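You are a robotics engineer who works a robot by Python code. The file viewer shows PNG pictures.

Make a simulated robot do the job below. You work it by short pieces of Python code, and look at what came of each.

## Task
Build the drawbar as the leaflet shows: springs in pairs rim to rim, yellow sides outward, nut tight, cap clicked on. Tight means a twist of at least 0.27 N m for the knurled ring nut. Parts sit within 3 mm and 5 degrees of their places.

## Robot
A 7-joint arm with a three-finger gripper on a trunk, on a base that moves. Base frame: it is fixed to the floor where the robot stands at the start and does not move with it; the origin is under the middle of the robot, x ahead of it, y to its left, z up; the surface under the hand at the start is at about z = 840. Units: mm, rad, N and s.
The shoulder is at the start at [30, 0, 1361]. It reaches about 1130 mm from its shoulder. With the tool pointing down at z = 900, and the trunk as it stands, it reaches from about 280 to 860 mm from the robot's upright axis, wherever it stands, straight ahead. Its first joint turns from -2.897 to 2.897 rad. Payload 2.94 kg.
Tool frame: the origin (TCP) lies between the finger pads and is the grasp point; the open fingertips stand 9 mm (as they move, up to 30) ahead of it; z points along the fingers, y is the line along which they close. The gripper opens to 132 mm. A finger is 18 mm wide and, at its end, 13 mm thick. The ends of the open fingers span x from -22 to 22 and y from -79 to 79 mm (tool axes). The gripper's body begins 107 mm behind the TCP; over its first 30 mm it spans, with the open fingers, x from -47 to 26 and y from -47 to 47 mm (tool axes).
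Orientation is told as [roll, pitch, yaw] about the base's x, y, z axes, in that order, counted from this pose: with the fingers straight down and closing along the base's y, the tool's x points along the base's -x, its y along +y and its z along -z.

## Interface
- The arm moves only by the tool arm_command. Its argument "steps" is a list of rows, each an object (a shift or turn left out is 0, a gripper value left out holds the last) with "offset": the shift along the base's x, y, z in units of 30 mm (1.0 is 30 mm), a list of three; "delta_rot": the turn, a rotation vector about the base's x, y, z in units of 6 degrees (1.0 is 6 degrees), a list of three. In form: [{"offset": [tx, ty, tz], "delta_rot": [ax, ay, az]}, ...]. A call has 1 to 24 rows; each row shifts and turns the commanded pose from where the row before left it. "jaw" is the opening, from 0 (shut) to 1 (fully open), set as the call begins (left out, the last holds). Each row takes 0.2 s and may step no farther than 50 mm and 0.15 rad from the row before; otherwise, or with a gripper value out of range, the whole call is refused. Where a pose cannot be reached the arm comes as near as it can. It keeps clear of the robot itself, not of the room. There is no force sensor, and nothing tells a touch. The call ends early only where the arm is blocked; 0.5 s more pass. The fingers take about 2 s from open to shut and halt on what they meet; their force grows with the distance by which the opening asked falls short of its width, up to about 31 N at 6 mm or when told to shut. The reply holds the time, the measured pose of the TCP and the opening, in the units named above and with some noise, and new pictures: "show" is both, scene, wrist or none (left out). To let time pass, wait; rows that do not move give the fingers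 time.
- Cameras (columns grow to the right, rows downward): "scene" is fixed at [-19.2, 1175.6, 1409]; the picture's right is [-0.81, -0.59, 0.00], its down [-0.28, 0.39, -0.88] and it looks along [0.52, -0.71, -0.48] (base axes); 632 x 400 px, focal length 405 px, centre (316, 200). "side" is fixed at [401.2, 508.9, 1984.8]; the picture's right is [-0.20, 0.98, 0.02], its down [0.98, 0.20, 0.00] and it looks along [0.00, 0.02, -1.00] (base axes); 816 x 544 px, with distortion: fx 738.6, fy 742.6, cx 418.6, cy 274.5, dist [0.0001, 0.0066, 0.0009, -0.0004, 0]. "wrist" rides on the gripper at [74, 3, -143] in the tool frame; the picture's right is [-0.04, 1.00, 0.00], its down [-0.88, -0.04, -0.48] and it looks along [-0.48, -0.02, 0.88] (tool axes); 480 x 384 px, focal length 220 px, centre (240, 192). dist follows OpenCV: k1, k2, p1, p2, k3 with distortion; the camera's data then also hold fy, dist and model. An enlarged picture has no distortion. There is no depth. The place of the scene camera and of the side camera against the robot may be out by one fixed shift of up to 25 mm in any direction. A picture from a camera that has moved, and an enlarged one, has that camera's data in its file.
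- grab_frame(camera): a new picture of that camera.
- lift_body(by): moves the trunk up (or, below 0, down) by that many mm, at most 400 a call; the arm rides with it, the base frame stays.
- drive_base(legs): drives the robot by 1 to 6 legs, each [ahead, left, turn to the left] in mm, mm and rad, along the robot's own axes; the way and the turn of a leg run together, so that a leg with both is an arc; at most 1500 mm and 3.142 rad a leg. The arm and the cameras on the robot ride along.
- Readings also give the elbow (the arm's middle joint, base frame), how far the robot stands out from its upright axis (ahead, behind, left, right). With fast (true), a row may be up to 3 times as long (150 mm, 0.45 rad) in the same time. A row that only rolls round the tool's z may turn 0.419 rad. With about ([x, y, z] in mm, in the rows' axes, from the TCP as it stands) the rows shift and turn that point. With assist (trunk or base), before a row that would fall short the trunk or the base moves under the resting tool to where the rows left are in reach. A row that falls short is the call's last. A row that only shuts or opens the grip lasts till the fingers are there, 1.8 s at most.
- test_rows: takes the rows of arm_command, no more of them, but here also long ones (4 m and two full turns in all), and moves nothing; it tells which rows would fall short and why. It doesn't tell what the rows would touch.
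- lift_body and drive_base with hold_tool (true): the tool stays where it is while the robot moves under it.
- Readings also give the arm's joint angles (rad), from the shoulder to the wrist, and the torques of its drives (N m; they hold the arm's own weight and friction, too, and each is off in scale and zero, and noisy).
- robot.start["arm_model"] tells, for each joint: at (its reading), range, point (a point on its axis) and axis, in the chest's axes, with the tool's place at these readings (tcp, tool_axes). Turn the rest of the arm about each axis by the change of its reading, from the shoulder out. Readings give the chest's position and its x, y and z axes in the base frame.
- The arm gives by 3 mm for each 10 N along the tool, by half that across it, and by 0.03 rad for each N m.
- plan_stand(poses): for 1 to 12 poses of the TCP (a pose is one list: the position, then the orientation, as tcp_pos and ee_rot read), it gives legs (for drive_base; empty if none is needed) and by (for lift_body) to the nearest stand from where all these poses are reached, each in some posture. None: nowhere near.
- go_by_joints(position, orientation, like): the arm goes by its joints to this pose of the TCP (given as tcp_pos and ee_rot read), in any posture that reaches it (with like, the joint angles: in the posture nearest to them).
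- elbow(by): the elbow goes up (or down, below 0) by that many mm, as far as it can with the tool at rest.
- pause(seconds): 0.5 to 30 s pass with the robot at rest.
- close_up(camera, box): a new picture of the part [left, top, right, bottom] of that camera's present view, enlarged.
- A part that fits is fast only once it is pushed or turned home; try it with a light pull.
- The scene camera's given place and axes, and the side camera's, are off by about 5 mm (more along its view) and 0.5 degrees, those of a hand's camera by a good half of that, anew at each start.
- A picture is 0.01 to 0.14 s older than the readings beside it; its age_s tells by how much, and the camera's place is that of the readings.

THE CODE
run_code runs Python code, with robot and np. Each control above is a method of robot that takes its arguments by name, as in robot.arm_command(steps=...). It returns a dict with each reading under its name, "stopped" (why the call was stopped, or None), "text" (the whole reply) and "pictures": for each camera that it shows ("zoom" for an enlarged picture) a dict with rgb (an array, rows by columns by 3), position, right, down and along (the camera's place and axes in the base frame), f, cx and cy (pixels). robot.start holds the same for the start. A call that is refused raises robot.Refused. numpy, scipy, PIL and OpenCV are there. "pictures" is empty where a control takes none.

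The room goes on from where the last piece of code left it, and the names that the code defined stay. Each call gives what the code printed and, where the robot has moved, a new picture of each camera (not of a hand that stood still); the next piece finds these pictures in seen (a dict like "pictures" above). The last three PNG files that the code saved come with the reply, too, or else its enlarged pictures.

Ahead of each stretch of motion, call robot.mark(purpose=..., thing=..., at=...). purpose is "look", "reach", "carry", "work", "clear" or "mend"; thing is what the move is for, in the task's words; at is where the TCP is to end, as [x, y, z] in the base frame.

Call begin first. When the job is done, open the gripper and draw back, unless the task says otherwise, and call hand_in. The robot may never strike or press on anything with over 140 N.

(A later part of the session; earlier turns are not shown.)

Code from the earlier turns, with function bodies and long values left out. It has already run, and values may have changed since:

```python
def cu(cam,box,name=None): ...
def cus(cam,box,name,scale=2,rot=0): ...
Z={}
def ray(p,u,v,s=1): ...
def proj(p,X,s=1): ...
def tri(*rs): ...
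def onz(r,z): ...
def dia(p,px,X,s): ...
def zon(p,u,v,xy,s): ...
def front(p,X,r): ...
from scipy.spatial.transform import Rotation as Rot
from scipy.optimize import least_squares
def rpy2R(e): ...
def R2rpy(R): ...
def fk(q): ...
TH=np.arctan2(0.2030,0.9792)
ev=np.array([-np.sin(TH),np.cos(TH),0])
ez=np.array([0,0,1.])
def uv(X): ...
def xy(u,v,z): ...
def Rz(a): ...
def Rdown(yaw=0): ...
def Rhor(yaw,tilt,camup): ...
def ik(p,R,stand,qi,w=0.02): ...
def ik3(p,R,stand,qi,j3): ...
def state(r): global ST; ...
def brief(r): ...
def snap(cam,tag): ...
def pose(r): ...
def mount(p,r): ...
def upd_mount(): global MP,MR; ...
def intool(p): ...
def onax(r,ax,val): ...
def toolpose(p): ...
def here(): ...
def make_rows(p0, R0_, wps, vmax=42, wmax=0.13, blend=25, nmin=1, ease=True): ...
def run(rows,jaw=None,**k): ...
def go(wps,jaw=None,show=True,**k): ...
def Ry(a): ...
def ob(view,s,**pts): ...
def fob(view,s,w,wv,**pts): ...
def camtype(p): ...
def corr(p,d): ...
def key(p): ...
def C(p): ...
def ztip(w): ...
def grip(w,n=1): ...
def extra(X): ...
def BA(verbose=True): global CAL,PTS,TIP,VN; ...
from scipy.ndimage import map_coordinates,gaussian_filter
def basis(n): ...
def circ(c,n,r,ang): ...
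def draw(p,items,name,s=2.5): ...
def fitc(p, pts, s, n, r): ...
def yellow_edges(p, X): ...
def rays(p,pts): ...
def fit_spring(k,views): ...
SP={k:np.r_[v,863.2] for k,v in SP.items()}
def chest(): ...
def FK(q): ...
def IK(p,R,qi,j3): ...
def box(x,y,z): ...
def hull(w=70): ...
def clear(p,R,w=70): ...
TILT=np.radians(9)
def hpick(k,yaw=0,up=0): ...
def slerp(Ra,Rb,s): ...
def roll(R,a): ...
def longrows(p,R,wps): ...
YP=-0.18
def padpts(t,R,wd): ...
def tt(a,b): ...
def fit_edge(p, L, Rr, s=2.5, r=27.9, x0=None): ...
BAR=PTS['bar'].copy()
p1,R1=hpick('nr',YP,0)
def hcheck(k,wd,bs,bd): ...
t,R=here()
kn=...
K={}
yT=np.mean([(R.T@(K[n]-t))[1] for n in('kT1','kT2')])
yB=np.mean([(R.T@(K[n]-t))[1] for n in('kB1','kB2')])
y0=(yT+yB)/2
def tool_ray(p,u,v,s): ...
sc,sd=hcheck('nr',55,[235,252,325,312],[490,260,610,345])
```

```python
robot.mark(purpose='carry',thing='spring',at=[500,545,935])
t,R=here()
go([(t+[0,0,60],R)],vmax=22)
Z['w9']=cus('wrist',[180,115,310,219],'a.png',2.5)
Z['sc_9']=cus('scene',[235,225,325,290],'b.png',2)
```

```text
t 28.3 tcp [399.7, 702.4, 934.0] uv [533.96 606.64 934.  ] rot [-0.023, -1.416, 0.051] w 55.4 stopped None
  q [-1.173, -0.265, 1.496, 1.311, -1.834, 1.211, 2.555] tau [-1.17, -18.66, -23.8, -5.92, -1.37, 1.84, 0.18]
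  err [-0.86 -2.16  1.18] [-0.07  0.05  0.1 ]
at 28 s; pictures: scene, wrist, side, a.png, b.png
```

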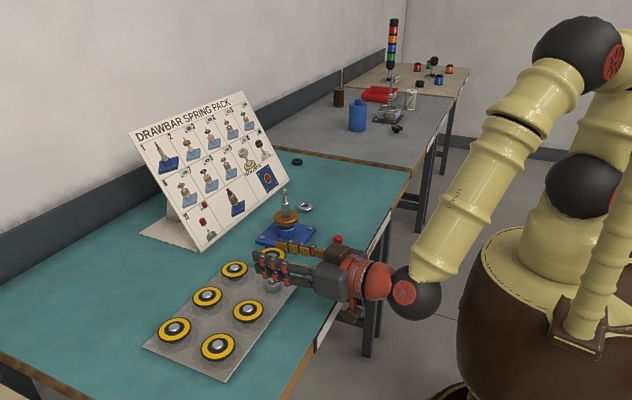

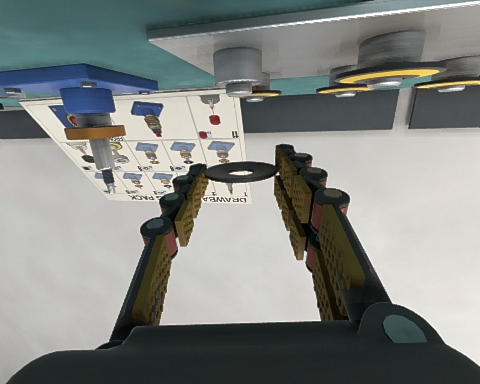

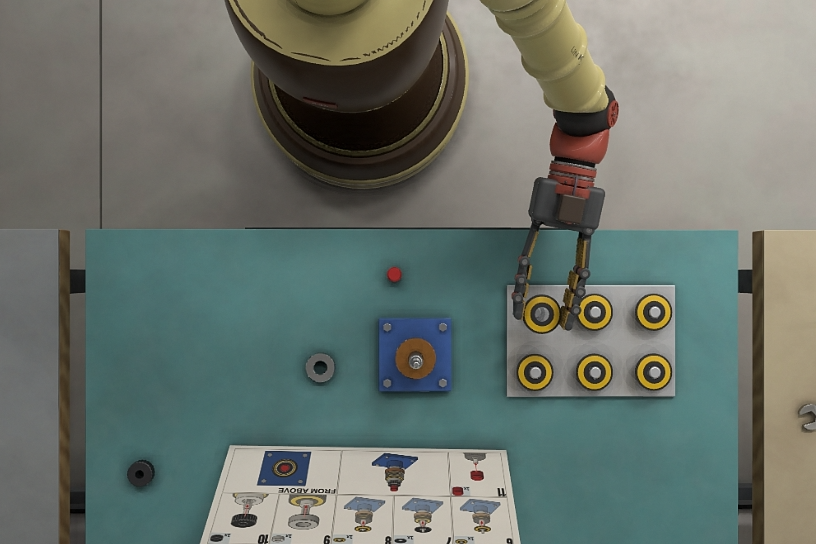

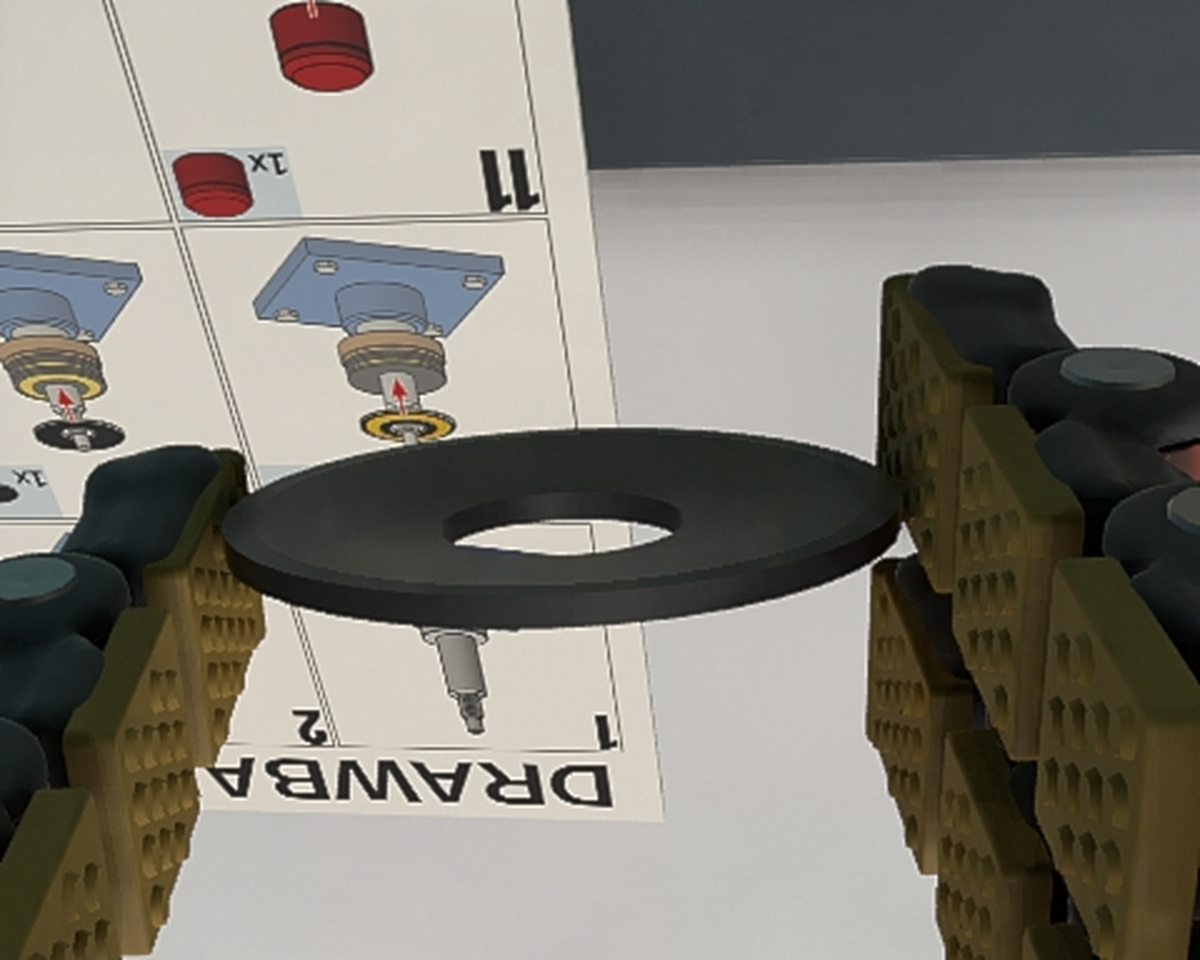

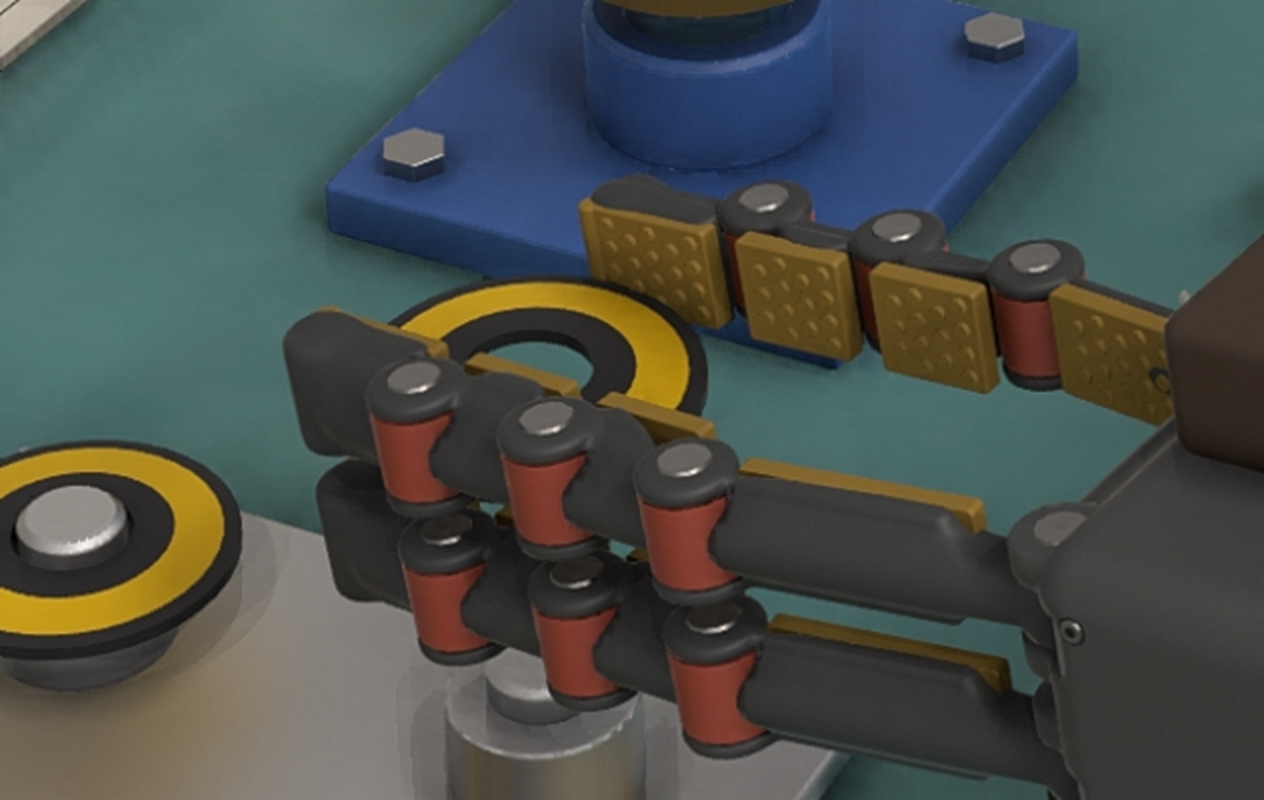

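```python
def intool(p):
    w=C(p);t,R=toolpose(p);q=dict(w);q['position']=R.T@(w['position']-t)
    for k in('right','down','along'): q[k]=R.T@w[k]
    return q
def edgefit(p,model,x0,srch=(8,4,2.5),chan=None,prior=None):
    # model(x)-> list of (N,3) polylines
    im=p['rgb'].astype(float);g=np.stack([gaussian_filter(im[...,k],0.7) for k in range(3)],-1)
    x=np.array(x0,float)
    for L in srch:
        T=[]
        for i,P in enumerate(model(x)):
            U=proj(p,P);d=np.gradient(U,axis=0);n=np.stack([-d[:,1],d[:,0]],1);n/=np.linalg.norm(n,axis=1)[:,None]
            ss=np.arange(-L,L+.01,0.1)
            for j in range(len(U)):
                q=U[j]+np.outer(ss,n[j])
                if q.min()<1 or q[:,0].max()>im.shape[1]-2 or q[:,1].max()>im.shape[0]-2: continue
                v=np.stack([map_coordinates(g[...,k],[q[:,1],q[:,0]],order=1) for k in range(3)],1)
                gr=np.linalg.norm(v[10:]-v[:-10],axis=1);m=np.argmax(gr)
                if gr[m]>6 and 0<m<len(gr)-1:
                    wv=np.where((gr>0.7*gr[m])&(abs(np.arange(len(gr))-m)<12),gr,0);T.append((i,j,U[j]+n[j]*(wv@ss[5:-5])/wv.sum(),n[j]))
        def f(y):
            Us=[proj(p,P) for P in model(y)];r=[(Us[i][j]-q)@n for i,j,q,n in T]
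            return np.r_[r,prior(y)] if prior else np.array(r)
        s=least_squares(f,x,loss='cauchy',f_scale=0.4);x=s.x
    return x,np.median(abs(s.fun)),len(T)
def dn(x): 
    n=np.array([np.cos(x[3]),np.sin(x[4]),-np.sin(x[3])]);return n/np.linalg.norm(n)
def mblack(x):
    c=x[:3];n=dn(x);b=np.array([0,1.,0]);b-=n*(b@n);b/=np.linalg.norm(b);a=np.cross(n,b)  # a: away from the camera
    def arc(h,r,a0,a1,N): 
        g=np.radians(np.linspace(a0,a1,N));return c+h*n+r*(np.outer(np.cos(g),a)+np.outer(np.sin(g),b))
    return [arc(1.2,27.9,-65,65,40),arc(-1.2,27.9,115,245,40),arc(-3.4,10.2,-45,45,12),arc(-1.1,10.2,135,225,12)]
wt=intool(Z['w9'])
x,e,n=edgefit(wt,mblack,[6.5,0,20,TILT,0]);print(x[:3],np.degrees(x[3:]),e,n)
draw(wt,[(P,'lime') for P in mblack(x)],'a.png');XD=x
def hull(w=70):
    P=box([-22,22],[w/2,w/2+13],[29])+box([-9,9],[-w/2,-w/2-13],[29])+box([-24,24],[-w/2-21,w/2+21],[8,-20,-55])+box([-27,27],[-52,52],[-107,-140,-172])+box([-47],[-17,17],[-114,-154])
    P+=box([85],[-15,20],[-130])+box([100],[-15,20],[-157])+box([59],[-15,20],[-144])
    for z,r in ((-185,34),(-215,42),(-245,48),(-268,52)): P+=[[r*np.cos(a),r*np.sin(a),z] for a in np.linspace(0,2*np.pi,24,endpoint=False)]
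    return np.array(P,float)
def placeR(x,yaw):
    n=dn(x);Rn=Rhor(yaw,-x[3],True);v=np.cross(Rn@n,ez)
    return Rot.from_rotvec(v).as_matrix()@Rn
YB=-0.35
Rp=placeR(x,YB);print(Rp@dn(x))
for zz in (990,950,935,930):
    pz=np.r_[BAR[:2],zz]-Rp@x[:3];P=pz+hull(56)@Rp.T
    print(zz,clear(pz,Rp,56),IK(pz,Rp,[-0.86,0.1,1.2,1.5,-2,1.5,-0.3],1.3),'lateral to cap',(Rp.T@(PTS['cap']-pz)))
t,R=here()
def flipR(Ra,Rb,s): return roll(slerp(Ra,roll(Rb,np.pi),s),-np.pi*s)
pe=np.r_[BAR[:2],984]-Rp@x[:3]
wps=[(xy(535,595,985),flipR(R,Rp,0.15)),(xy(545,540,1015),flipR(R,Rp,0.5)),(xy(575,460,1020),flipR(R,Rp,0.9)),(pe+[0,0,30],Rp),(pe,Rp)]
for a,b in wps: print(uv(a),clear(a,b,56))
print(robot.test_rows(steps=longrows(t,R,wps))['text'])
```

```text
[ 7.02  0.15 18.53] [7.29 0.33] 0.2815408646181592 24
[-0.  0.  1.]
990 (113, 19, 186) [-0.81 -0.32  1.3   1.59 -2.03  1.15 -0.51] lateral to cap [-139.78   70.27  -67.56]
950 (73, 19, 166) [-0.81 -0.21  1.3   1.58 -2.07  1.19 -0.42] lateral to cap [-100.09   70.5   -72.53]
935 (58, 19, 159) [-0.81 -0.17  1.3   1.57 -2.08  1.21 -0.39] lateral to cap [-85.21  70.58 -74.39]
930 (53, 19, 156) [-0.81 -0.15  1.3   1.57 -2.09  1.21 -0.38] lateral to cap [-80.24  70.61 -75.01]
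[535. 595. 985.] (87, 130, 247)
[ 545.  540. 1015.] (125, 94, 250)
[ 575.  460. 1020.] (142, 22, 232)
[ 598.09  430.51 1009.34] (137, 23, 198)
[598.09 430.51 979.34] (107, 19, 183)
every row is in reach
at 28 s; pictures: scene, wrist, side, a.png
```

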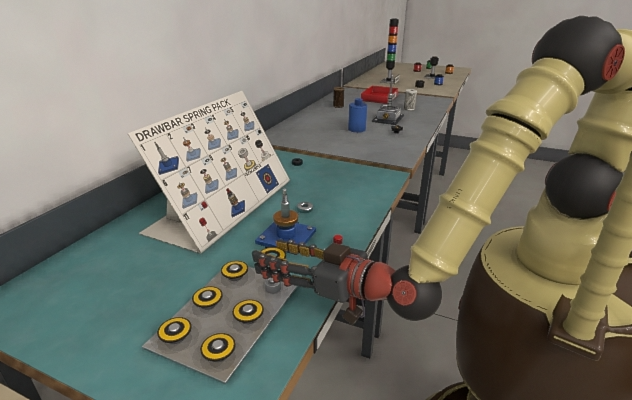

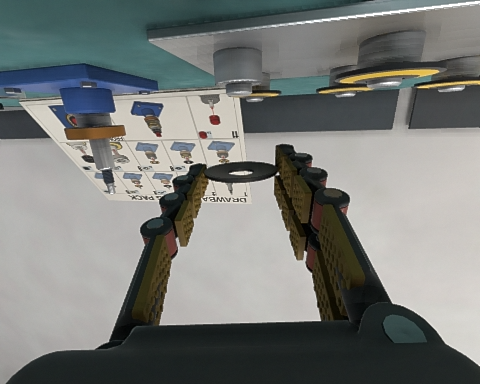

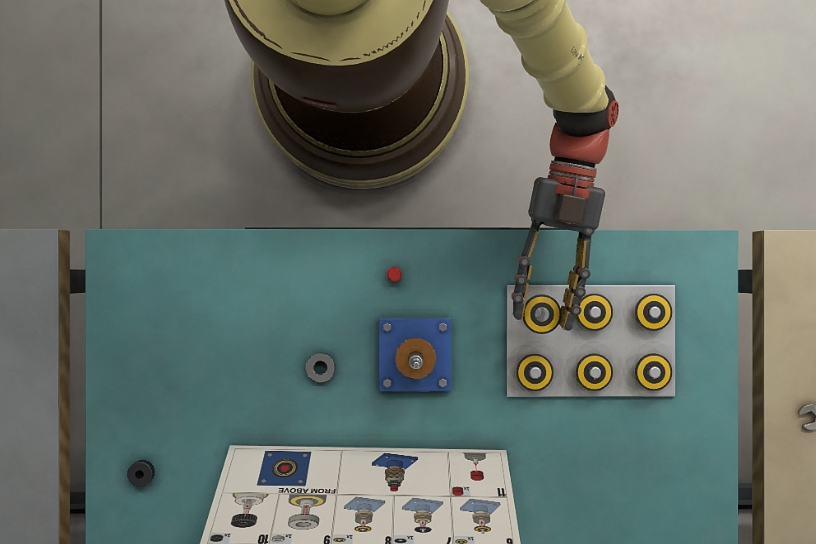

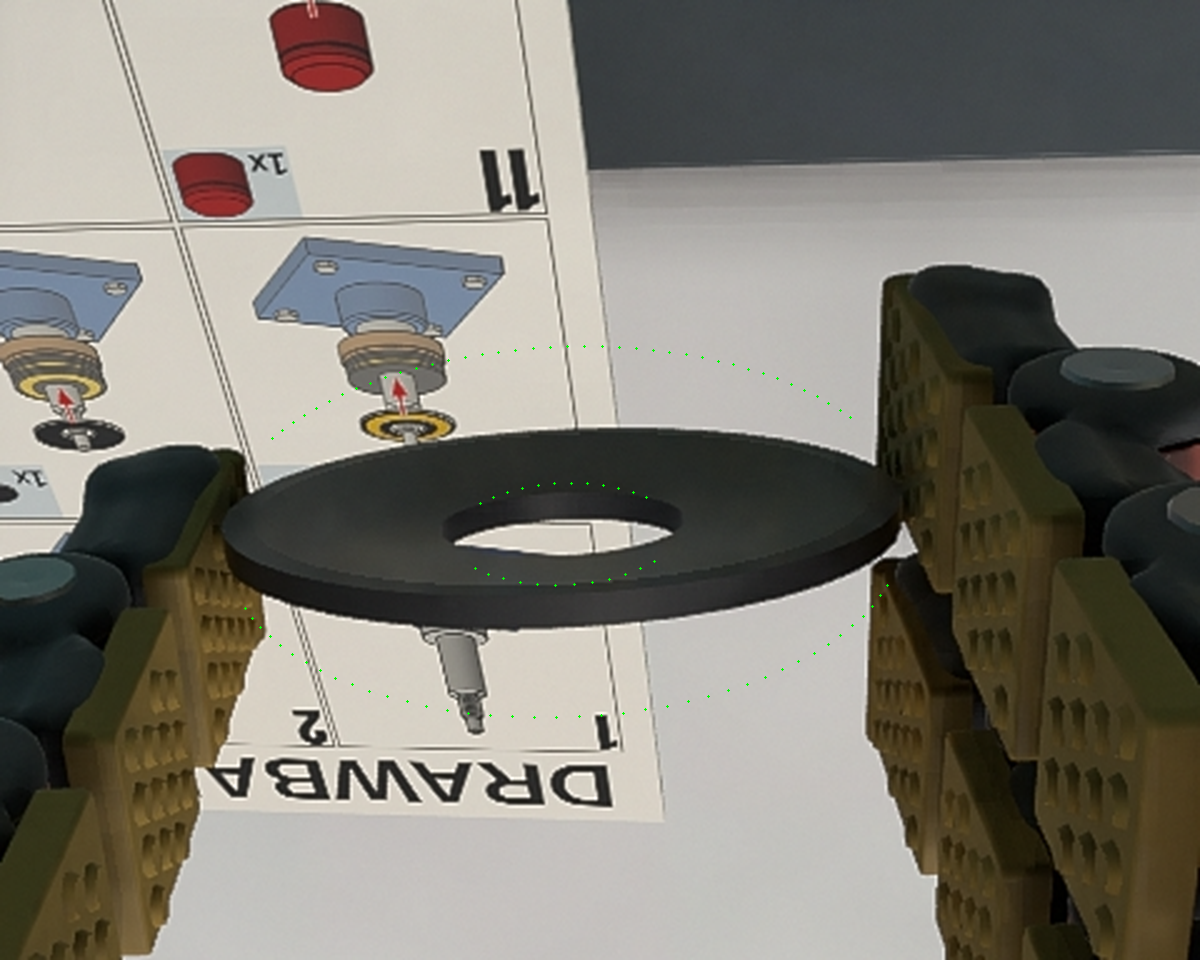

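```python
def dn(x): 
    n=np.array([np.cos(x[3]),np.sin(x[4]),np.sin(x[3])]);return n/np.linalg.norm(n)
x,e,n=edgefit(wt,mblack,[6.5,0,20,TILT,0]);print(x[:3],np.degrees(x[3:]),e,n)
draw(wt,[(P,'lime') for P in mblack(x)],'a.png');XD=x
Rp=placeR(x,YB);print(Rp@dn(x),Rp[:,2])
for zz in (990,950,935,930):
    pz=np.r_[BAR[:2],zz]-Rp@x[:3];P=pz+hull(56)@Rp.T
    print(zz,clear(pz,Rp,56),IK(pz,Rp,[-0.86,0.1,1.2,1.5,-2,1.5,-0.3],1.3),'cap in tool',(Rp.T@(PTS['cap']-pz)))
pe=np.r_[BAR[:2],984]-Rp@x[:3]
wps=[(xy(535,595,985),flipR(R,Rp,0.15)),(xy(545,540,1015),flipR(R,Rp,0.5)),(xy(575,460,1020),flipR(R,Rp,0.9)),(pe+[0,0,30],Rp),(pe,Rp)]
for a,b in wps: print(uv(a),clear(a,b,56))
print(robot.test_rows(steps=longrows(t,R,wps))['text'])
```

```text
[ 6.32 -0.07 19.17] [ 8.67 -0.28] 0.10431360049389486 98
[0. 0. 1.] [ 0.98 -0.14  0.15]
990 (69, 21, 185) [-0.81 -0.1   1.3   1.55 -2.19  1.49 -0.31] cap in tool [-110.74   71.55 -103.48]
950 (31, 19, 165) [-0.81  0.02  1.3   1.51 -2.19  1.54 -0.25] cap in tool [-71.2   71.35 -97.45]
935 (16, 19, 157) [-0.81  0.06  1.3   1.49 -2.19  1.56 -0.22] cap in tool [-56.37  71.28 -95.19]
930 (11, 19, 155) [-0.81  0.08  1.3   1.49 -2.19  1.56 -0.22] cap in tool [-51.43  71.25 -94.44]
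[535. 595. 985.] (80, 131, 245)
[ 545.  540. 1015.] (123, 90, 246)
[ 575.  460. 1020.] (112, 22, 236)
[ 599.23  429.95 1004.86] (92, 27, 197)
[599.23 429.95 974.86] (63, 20, 182)
every row is in reach
at 28 s; pictures: scene, wrist, side, a.png
```

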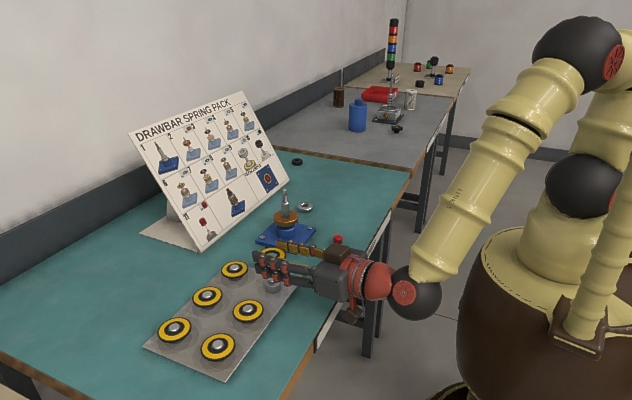

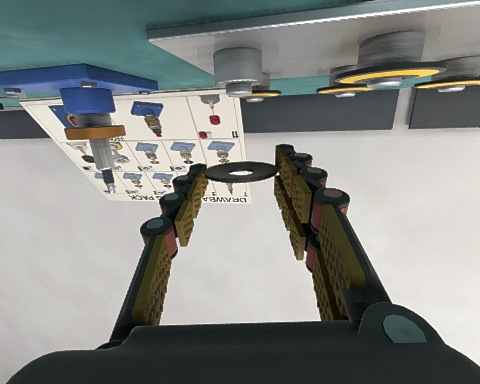

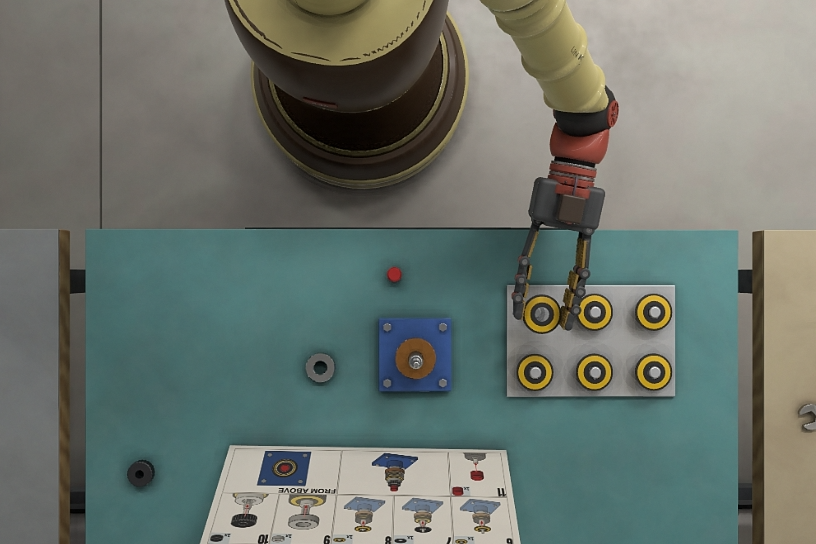

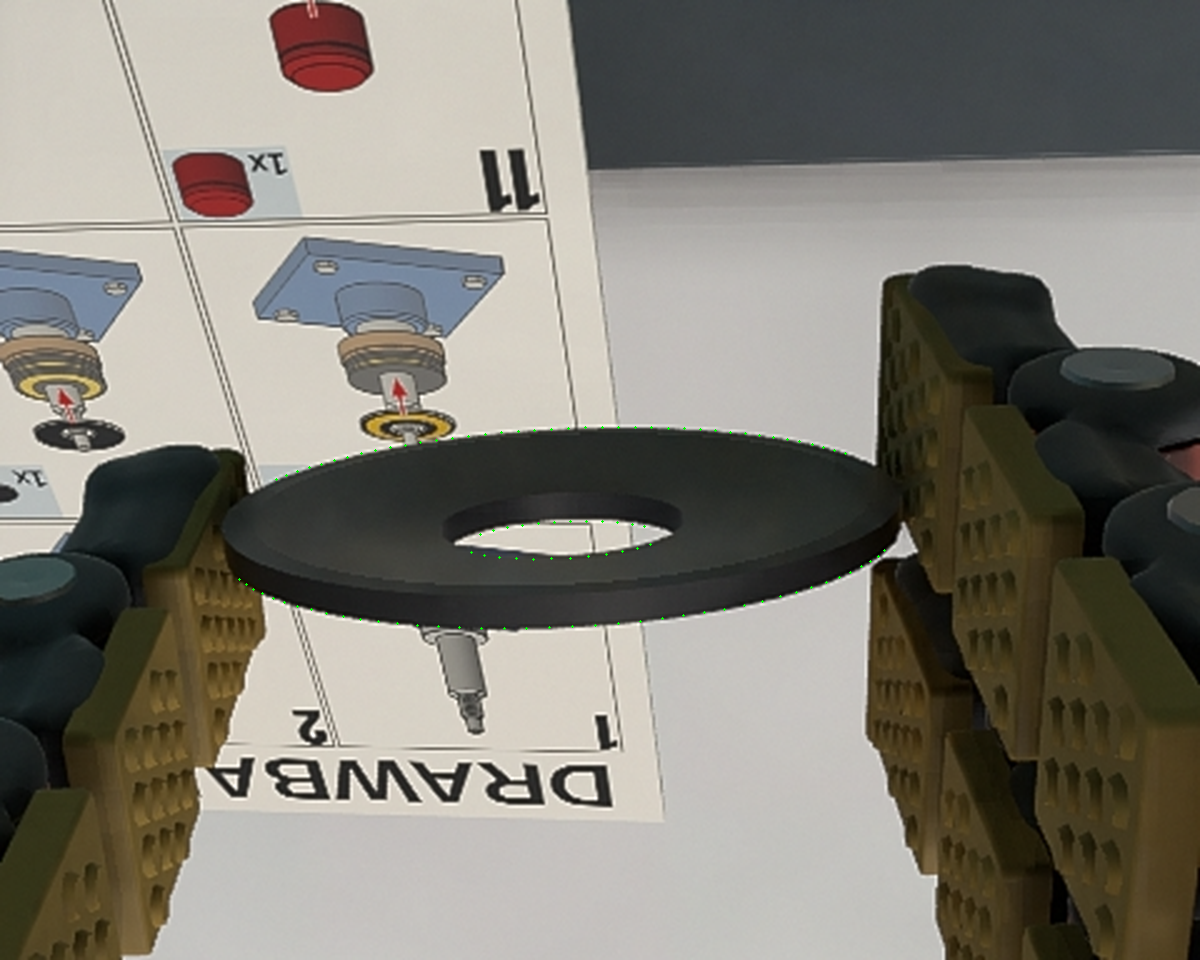

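```python
def dense(w,x=None):
    P=[]
    for z in np.linspace(-60,29,16):
        for xx in np.linspace(-23,23,7): P+=[[xx,w/2,z],[xx,w/2+20,z]]
        for xx in (-10,0,10): P+=[[xx,-w/2,z],[xx,-w/2-20,z]]
    if x is not None:
        for r in (12,18,23,28): P+=list(circ(x[:3]-3.5*dn(x),dn(x),r,np.linspace(0,6.28,24)))
    return np.array(P)
def rowcheck(t,R,rows,w,x=None):
    D=dense(w,x);out=[]
    for r in rows:
        for k in range(3):
            t=t+np.array(r['offset'])*10;R=Rot.from_rotvec(np.array(r['delta_rot'])*np.radians(2)).as_matrix()@R
            P=t+D@R.T;db=np.hypot(np.maximum(np.linalg.norm(P[:,:2]-BAR[:2],axis=1)-10,0),np.maximum(P[:,2]-BAR[2],0)).min()
            out.append((clear(t,R,w)[0],db,P[:,2].min()))
    out=np.array(out);print('rows',len(rows),'min table',out[:,0].min(),'min bar',out[:,1].min().round(1),'at',out[:,1].argmin()//3,'max rot',max(np.linalg.norm(r['delta_rot']) for r in rows)*np.radians(6))
    return out
def flipwps(t,R,x):
    Rp=placeR(x,YB);pe=np.r_[BAR[:2],988]-Rp@x[:3];v0=t@ev
    return [(xy(535,v0-0.08*(v0-440),985),flipR(R,Rp,0.14)),(xy(535,0.5*(v0+440),1012),flipR(R,Rp,0.5)),(xy(555,445,1008),flipR(R,Rp,0.84)),(pe,Rp)]
t,R=here();wps=flipwps(t,R,XD)
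rows=make_rows(t,R,wps,wmax=0.147,vmax=46);o=rowcheck(t,R,rows,56,XD)
assert o[:,1].min()>8 and o[:,0].min()>25
go(wps,wmax=0.147,vmax=46)
Z['w10']=cus('wrist',[160,90,320,218],'a.png',2.5)
Z['sc_10']=cus('scene',[240,160,390,255],'b.png',2)
Z['sd_10']=cus('side',[355,310,475,390],'c.png',1.5)
```

```text
rows 23 min table 41.0 min bar 13.1 at 22 max rot 0.1464901785841612
t 33.4 tcp [501.2, 545.1, 977.6] uv [601.42 432.01 977.6 ] rot [-3.104, 1.42, -0.108] w 55.4 stopped None
  q [-0.819, 0.079, 1.044, 1.731, -2.187, 1.562, -0.227] tau [-1.59, -20.8, -19.88, -1.88, -0.51, 2.09, 0.15]
  err [ 0.56  0.69 -0.96] [ 0.07 -0.11 -0.09]
at 33 s; pictures: scene, wrist, side, a.png, b.png, c.png
```

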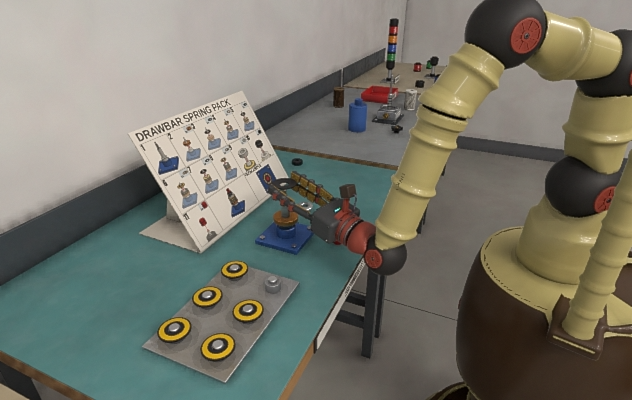

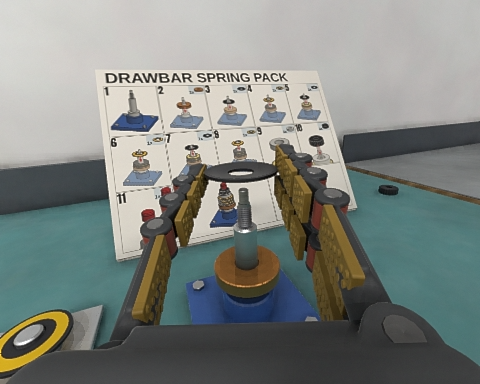

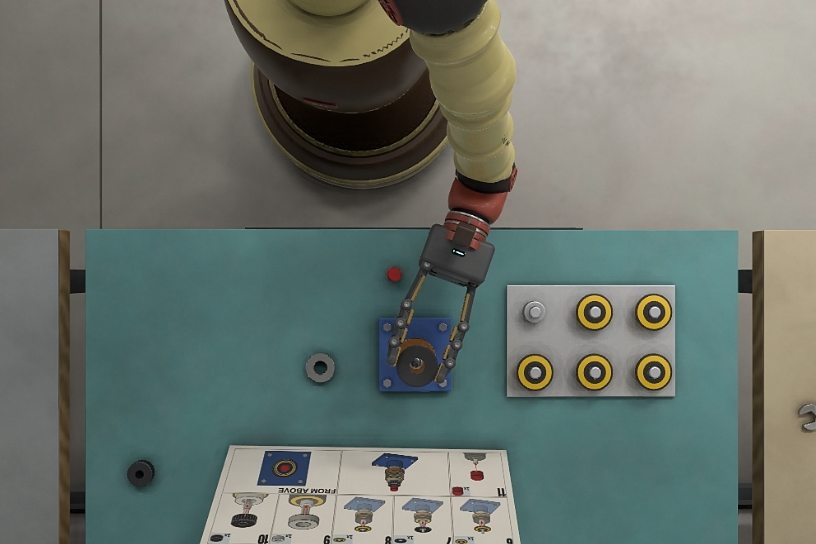

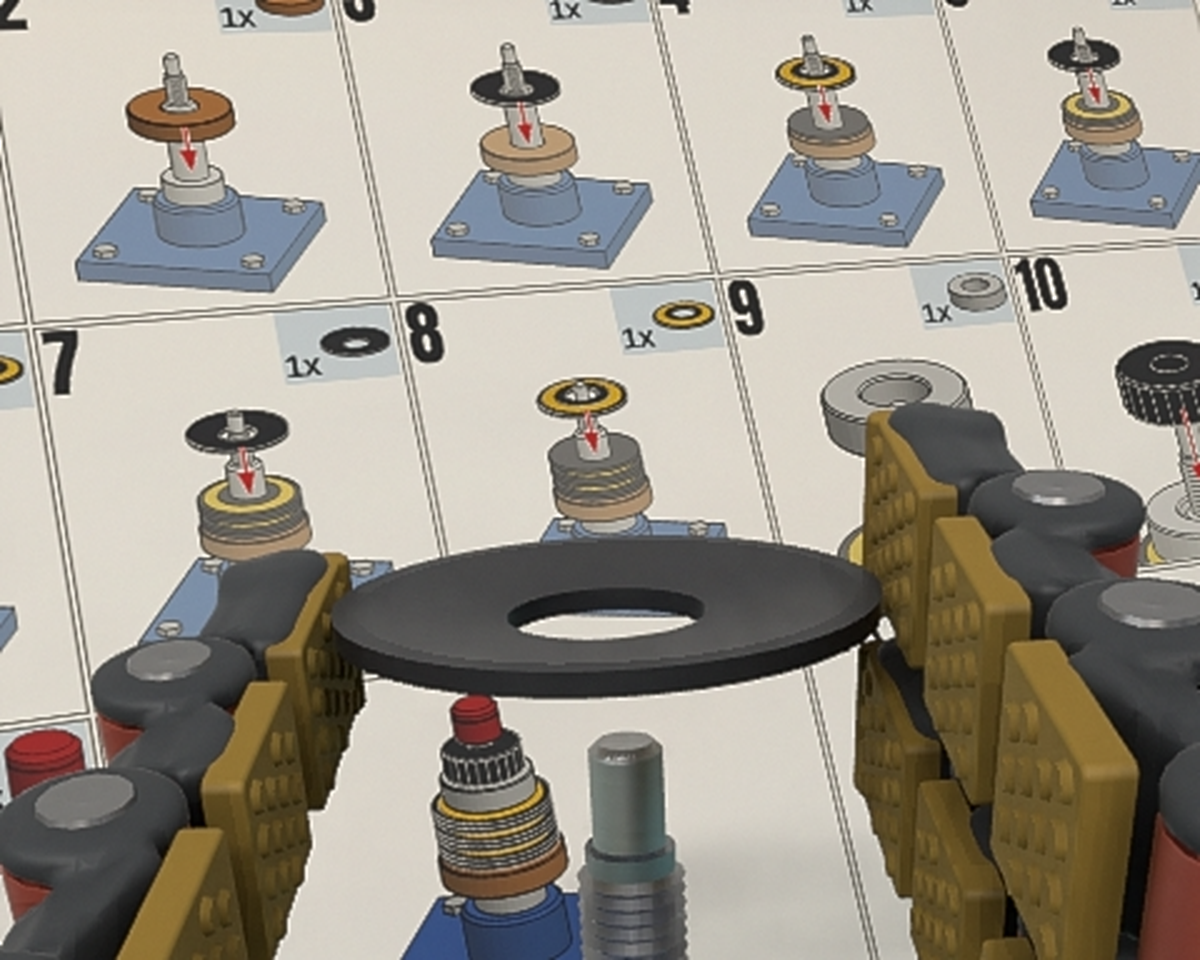

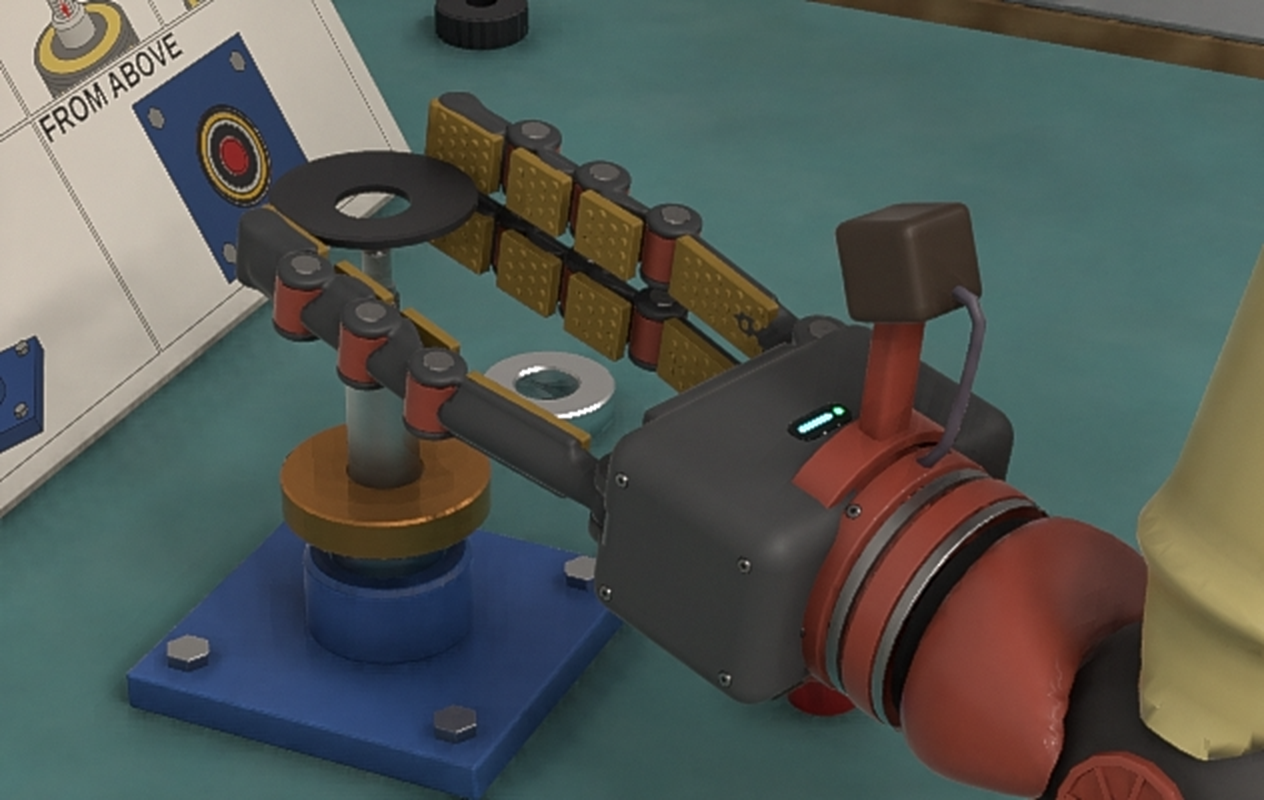

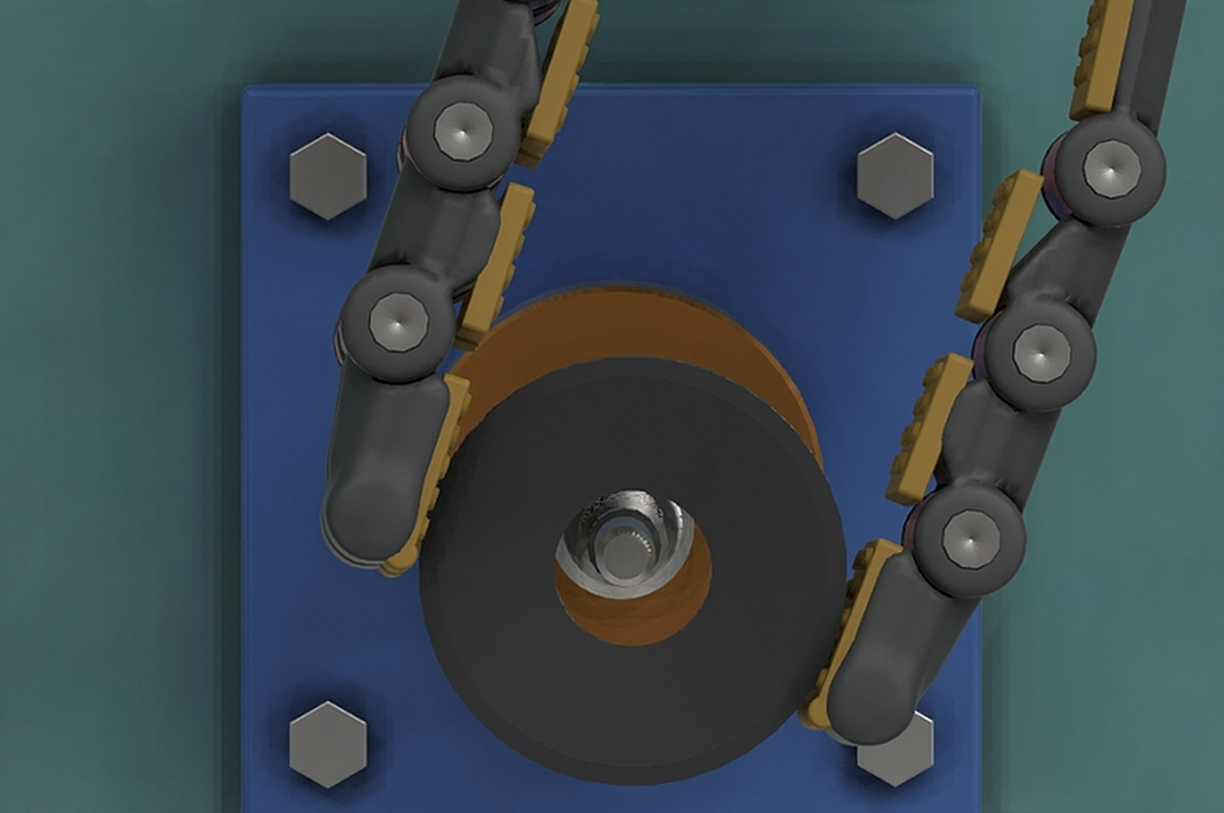

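```python
def top_offset(sd,zr,guess):
    # centre of the held spring in the overhead view, against the drawbar's axis
    def m(x):
        c=np.r_[x[:2],zr+1.2];g=np.radians(np.r_[np.linspace(-40,40,30)])+TH+YB
        g2=g+np.pi
        return [c+x[2]*np.stack([np.cos(a),np.sin(a),0*a],1) for a in (g,g2)]
    x,e,n=edgefit(sd,m,[guess[0],guess[1],27.9],srch=(10,4,2.5));return x,e,n,m(x)
sd=C(Z['sd_10']);t,R=here();c=t+R@XD[:3]
x,e,n,P=top_offset(sd,c[2],c);tip=onz(ray(sd,627,557,1.5),BAR[2]);print(c,x,e,n,'tip',tip,'BAR',BAR,'hole',onz(ray(sd,633,568,1.5),c[2]-1.1))
wt=intool(Z['w10']);x2,e,n=edgefit(wt,mblack,XD,srch=(4,2.5));print(x2[:3],np.degrees(x2[3:]),e,n)
d=np.r_[tip[:2]-x[:2],0];print(d)
go([(t+d+[0,0,-6],R),(t+d+[0,0,946-c[2]],R)],vmax=14,blend=3)
Z['w11']=cus('wrist',[180,130,310,234],'a.png',2.5)
Z['sc_11']=cus('scene',[240,175,360,255],'b.png',2)
Z['sd_11']=cus('side',[355,310,475,390],'c.png',1.5)
```

```text
[517.83 540.71 987.07] [517.25 540.73  27.99] 0.2140472344150396 60 tip [517.6  540.44 971.56] BAR [517.29 540.05 971.56] hole [517.21 540.89 985.97]
[ 6.3  -0.09 19.18] [ 8.7  -0.28] 0.10165935779344992 100
[ 0.35 -0.3   0.  ]
t 34.8 tcp [500.8, 541.5, 935.4] uv [600.3  428.57 935.4 ] rot [-3.095, 1.418, -0.105] w 55.4 stopped None
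  q [-0.813, 0.168, 1.087, 1.672, -2.192, 1.6, -0.166] tau [-2.65, -21.18, -19.56, -2.11, -0.3, 2.11, 0.11]
  err [-0.05 -2.71 -1.97] [0.01 0.01 0.03]
at 35 s; pictures: scene, wrist, side, a.png, b.png, c.png
```

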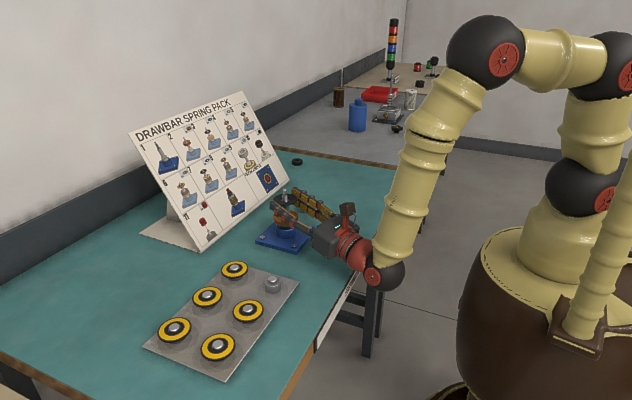

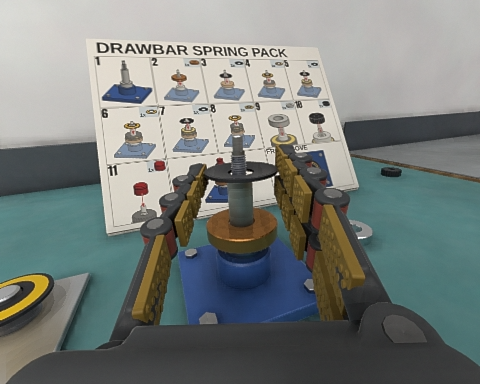

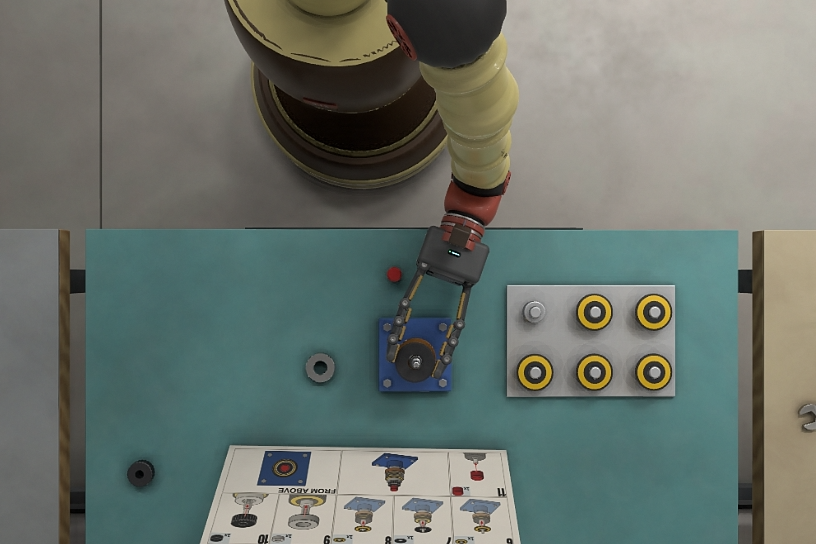

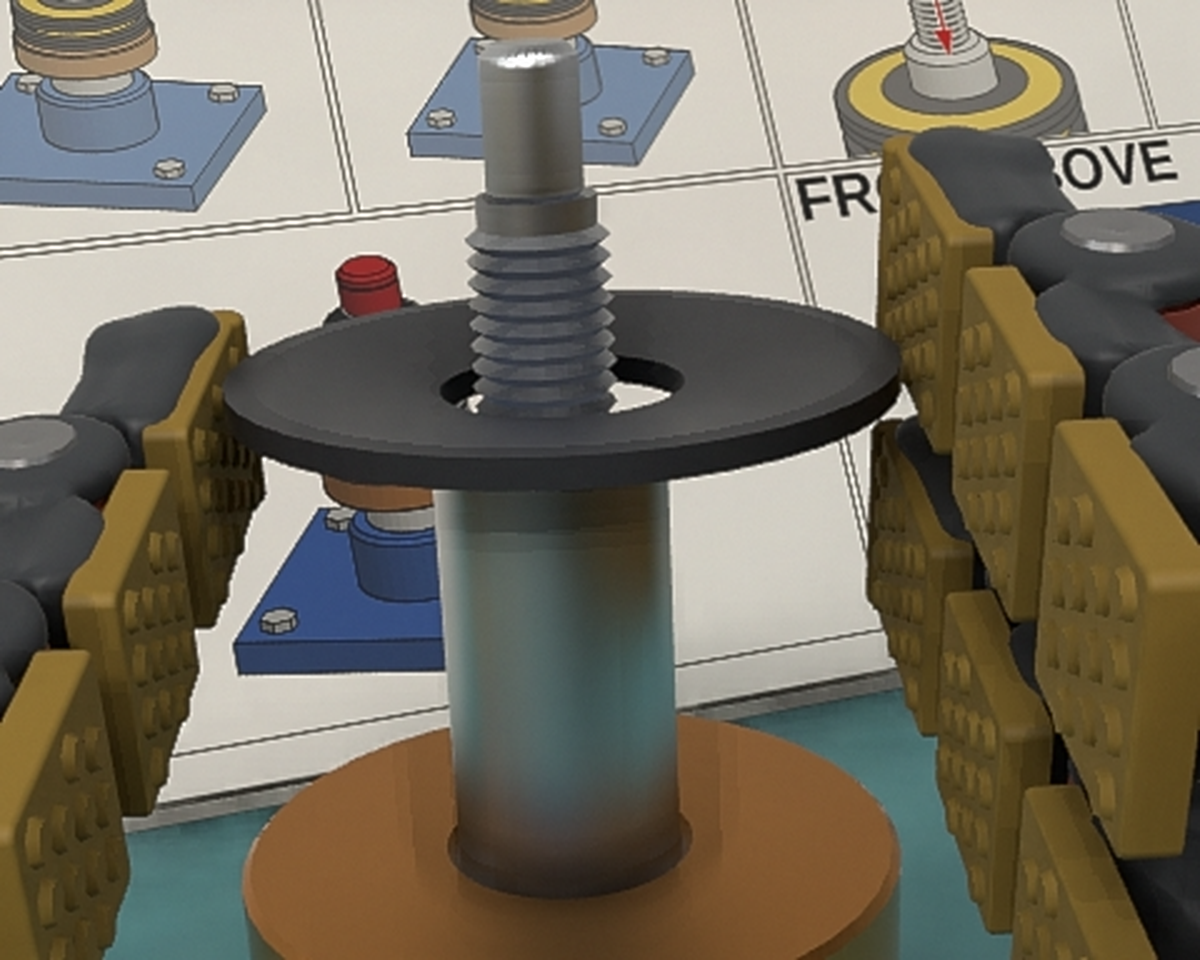

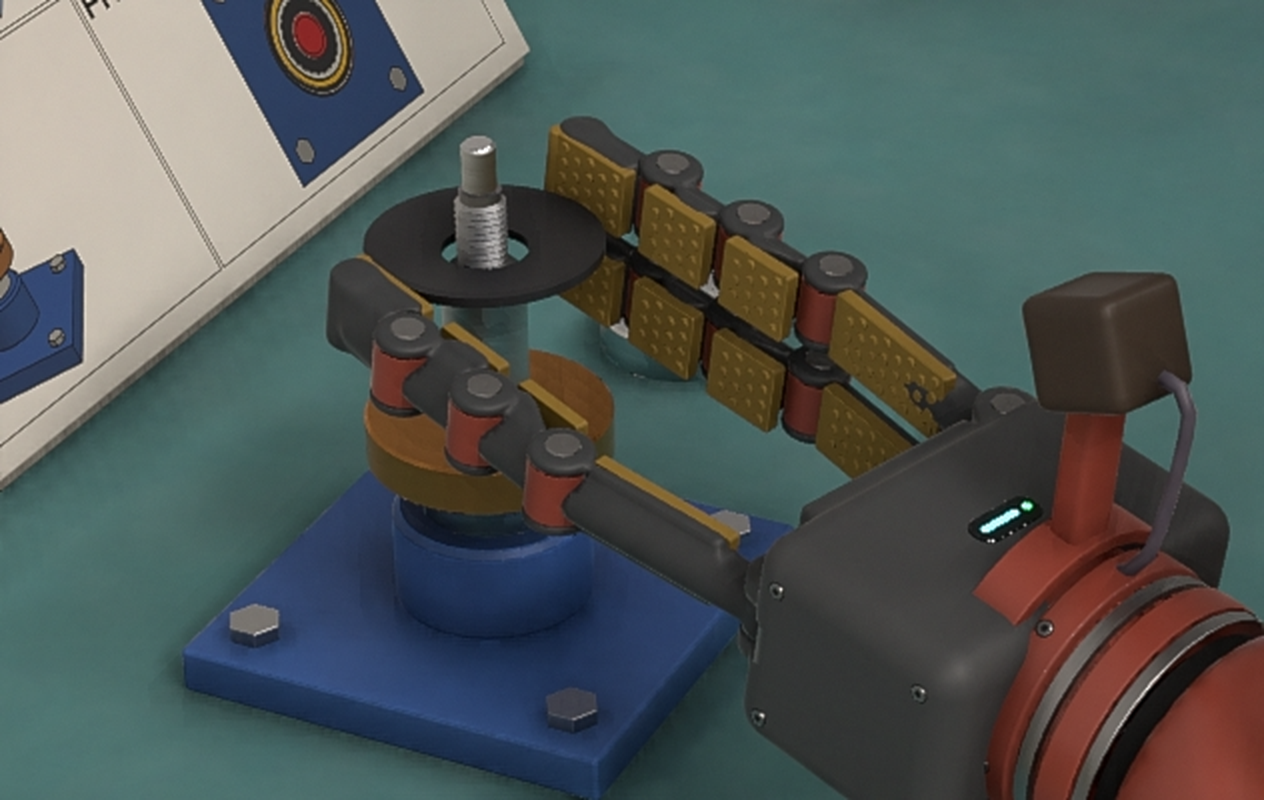

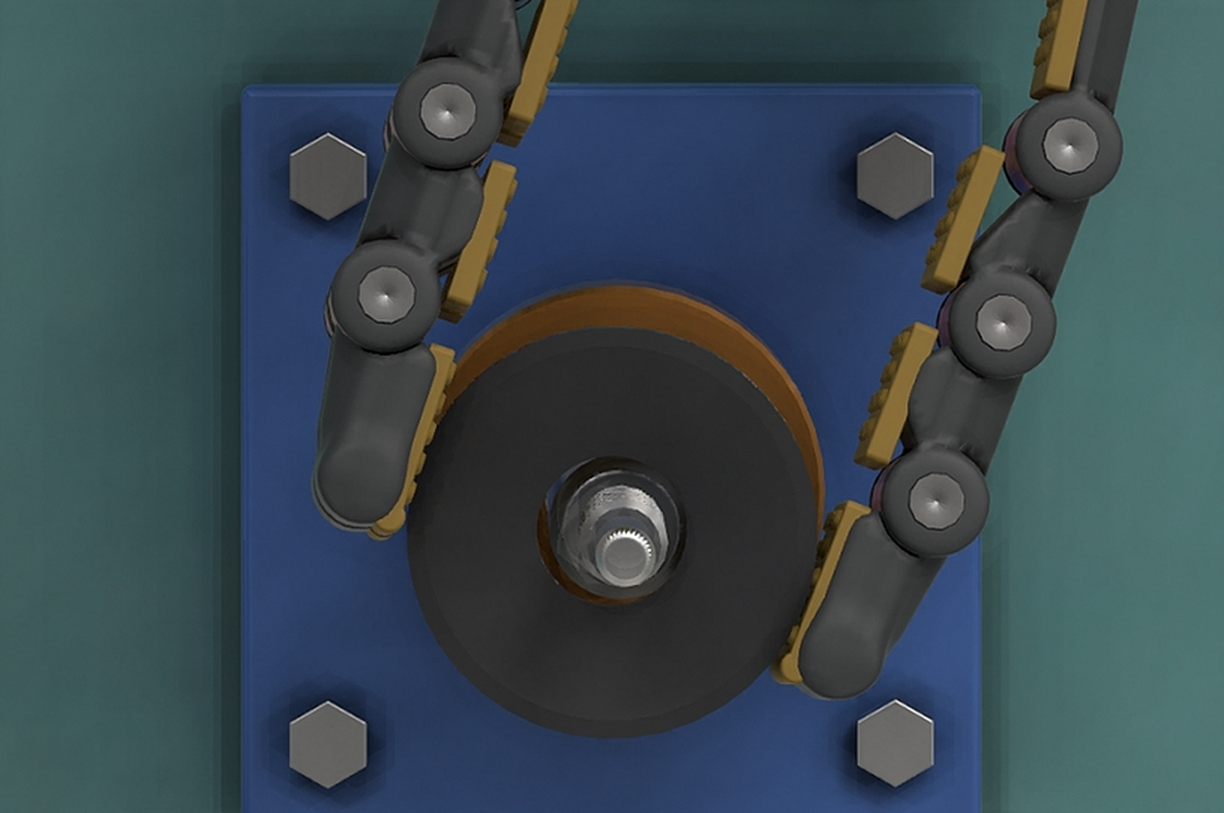

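```python
TIPXY=np.array([517.6,540.44])
sd=C(Z['sd_11']);t,R=here();c=t+R@XD[:3]
x,e,n,P=top_offset(sd,c[2],c);print(c,x,e,n,'need',TIPXY-x[:2])
w=C(Z['w11']);wt=intool(Z['w11']);x2,e,n=edgefit(wt,mblack,XD,srch=(4,2.5));print(x2[:3],np.degrees(x2[3:]),e,n)
axis=c[:2]+(TIPXY-x[:2])
print('tip z',zon(w,528,48,axis,2.5),'axis',axis)
print('thread top',zon(w,537,200,axis,2.5),'thread crest1',zon(w,538,236,axis,2.5),'crest9',zon(w,546,403,axis,2.5))
print('bronze top hole',zon(w,570,843,axis,2.5))
print('shaft d',dia(w,234,np.r_[axis,932],2.5),'thread',dia(w,143,np.r_[axis,950],2.5),'pin',dia(w,100,np.r_[axis,965],2.5),'hole',dia(w,244,c,2.5))
```

```text
[518.13 537.7  944.02] [517.65 538.69  28.04] 0.20897048213082015 60 need [-0.05  1.75]
[ 6.32 -0.12 19.08] [ 8.66 -0.27] 0.1418962502719963 91
tip z [518.02 539.03 970.66] axis [518.07 539.46]
thread top [518.01 538.94 958.68] thread crest1 [518.02 539.02 955.75] crest9 [518.03 539.08 941.7 ]
bronze top hole [518.02 539.01 900.47]
shaft d 19.98682870028538 thread 11.784563184008931 pin 7.990597849767369 hole 20.382216048546322
at 35 s; pictures: none, as the robot has not moved
```

```python
def nudge(d,n=2,jaw=None,show=True):
    d=np.array(d,float);r=run([{'offset':(d/30/n).tolist()}]*n,jaw)
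    if show: brief(r)
    return r
def overhead(name='c.png'):
    p=cus('side',[355,310,475,390],name,1.5);sd=C(p);t,R=here();c=t+R@XD[:3]
    x,e,n,P=top_offset(sd,c[2],c);d=TIPXY-x[:2];print('rim',c,'fit',x,round(e,2),n,'need',d);return d,c
nudge([0,1.7,-1.0])
d,c=overhead()
```

```text
t 35.5 tcp [499.1, 543.7, 935.9] uv [599.08 431.06 935.9 ] rot [-3.097, 1.418, -0.105] w 55.4 stopped None
  q [-0.817, 0.173, 1.086, 1.667, -2.187, 1.6, -0.168] tau [-0.9, -20.66, -19.32, -2.22, -0.5, 2.26, 0.14]
rim [517.55 541.89 944.21] fit [517.55 540.64  28.03] 0.2 60 need [ 0.05 -0.2 ]
at 36 s; pictures: scene, wrist, side, c.png
```

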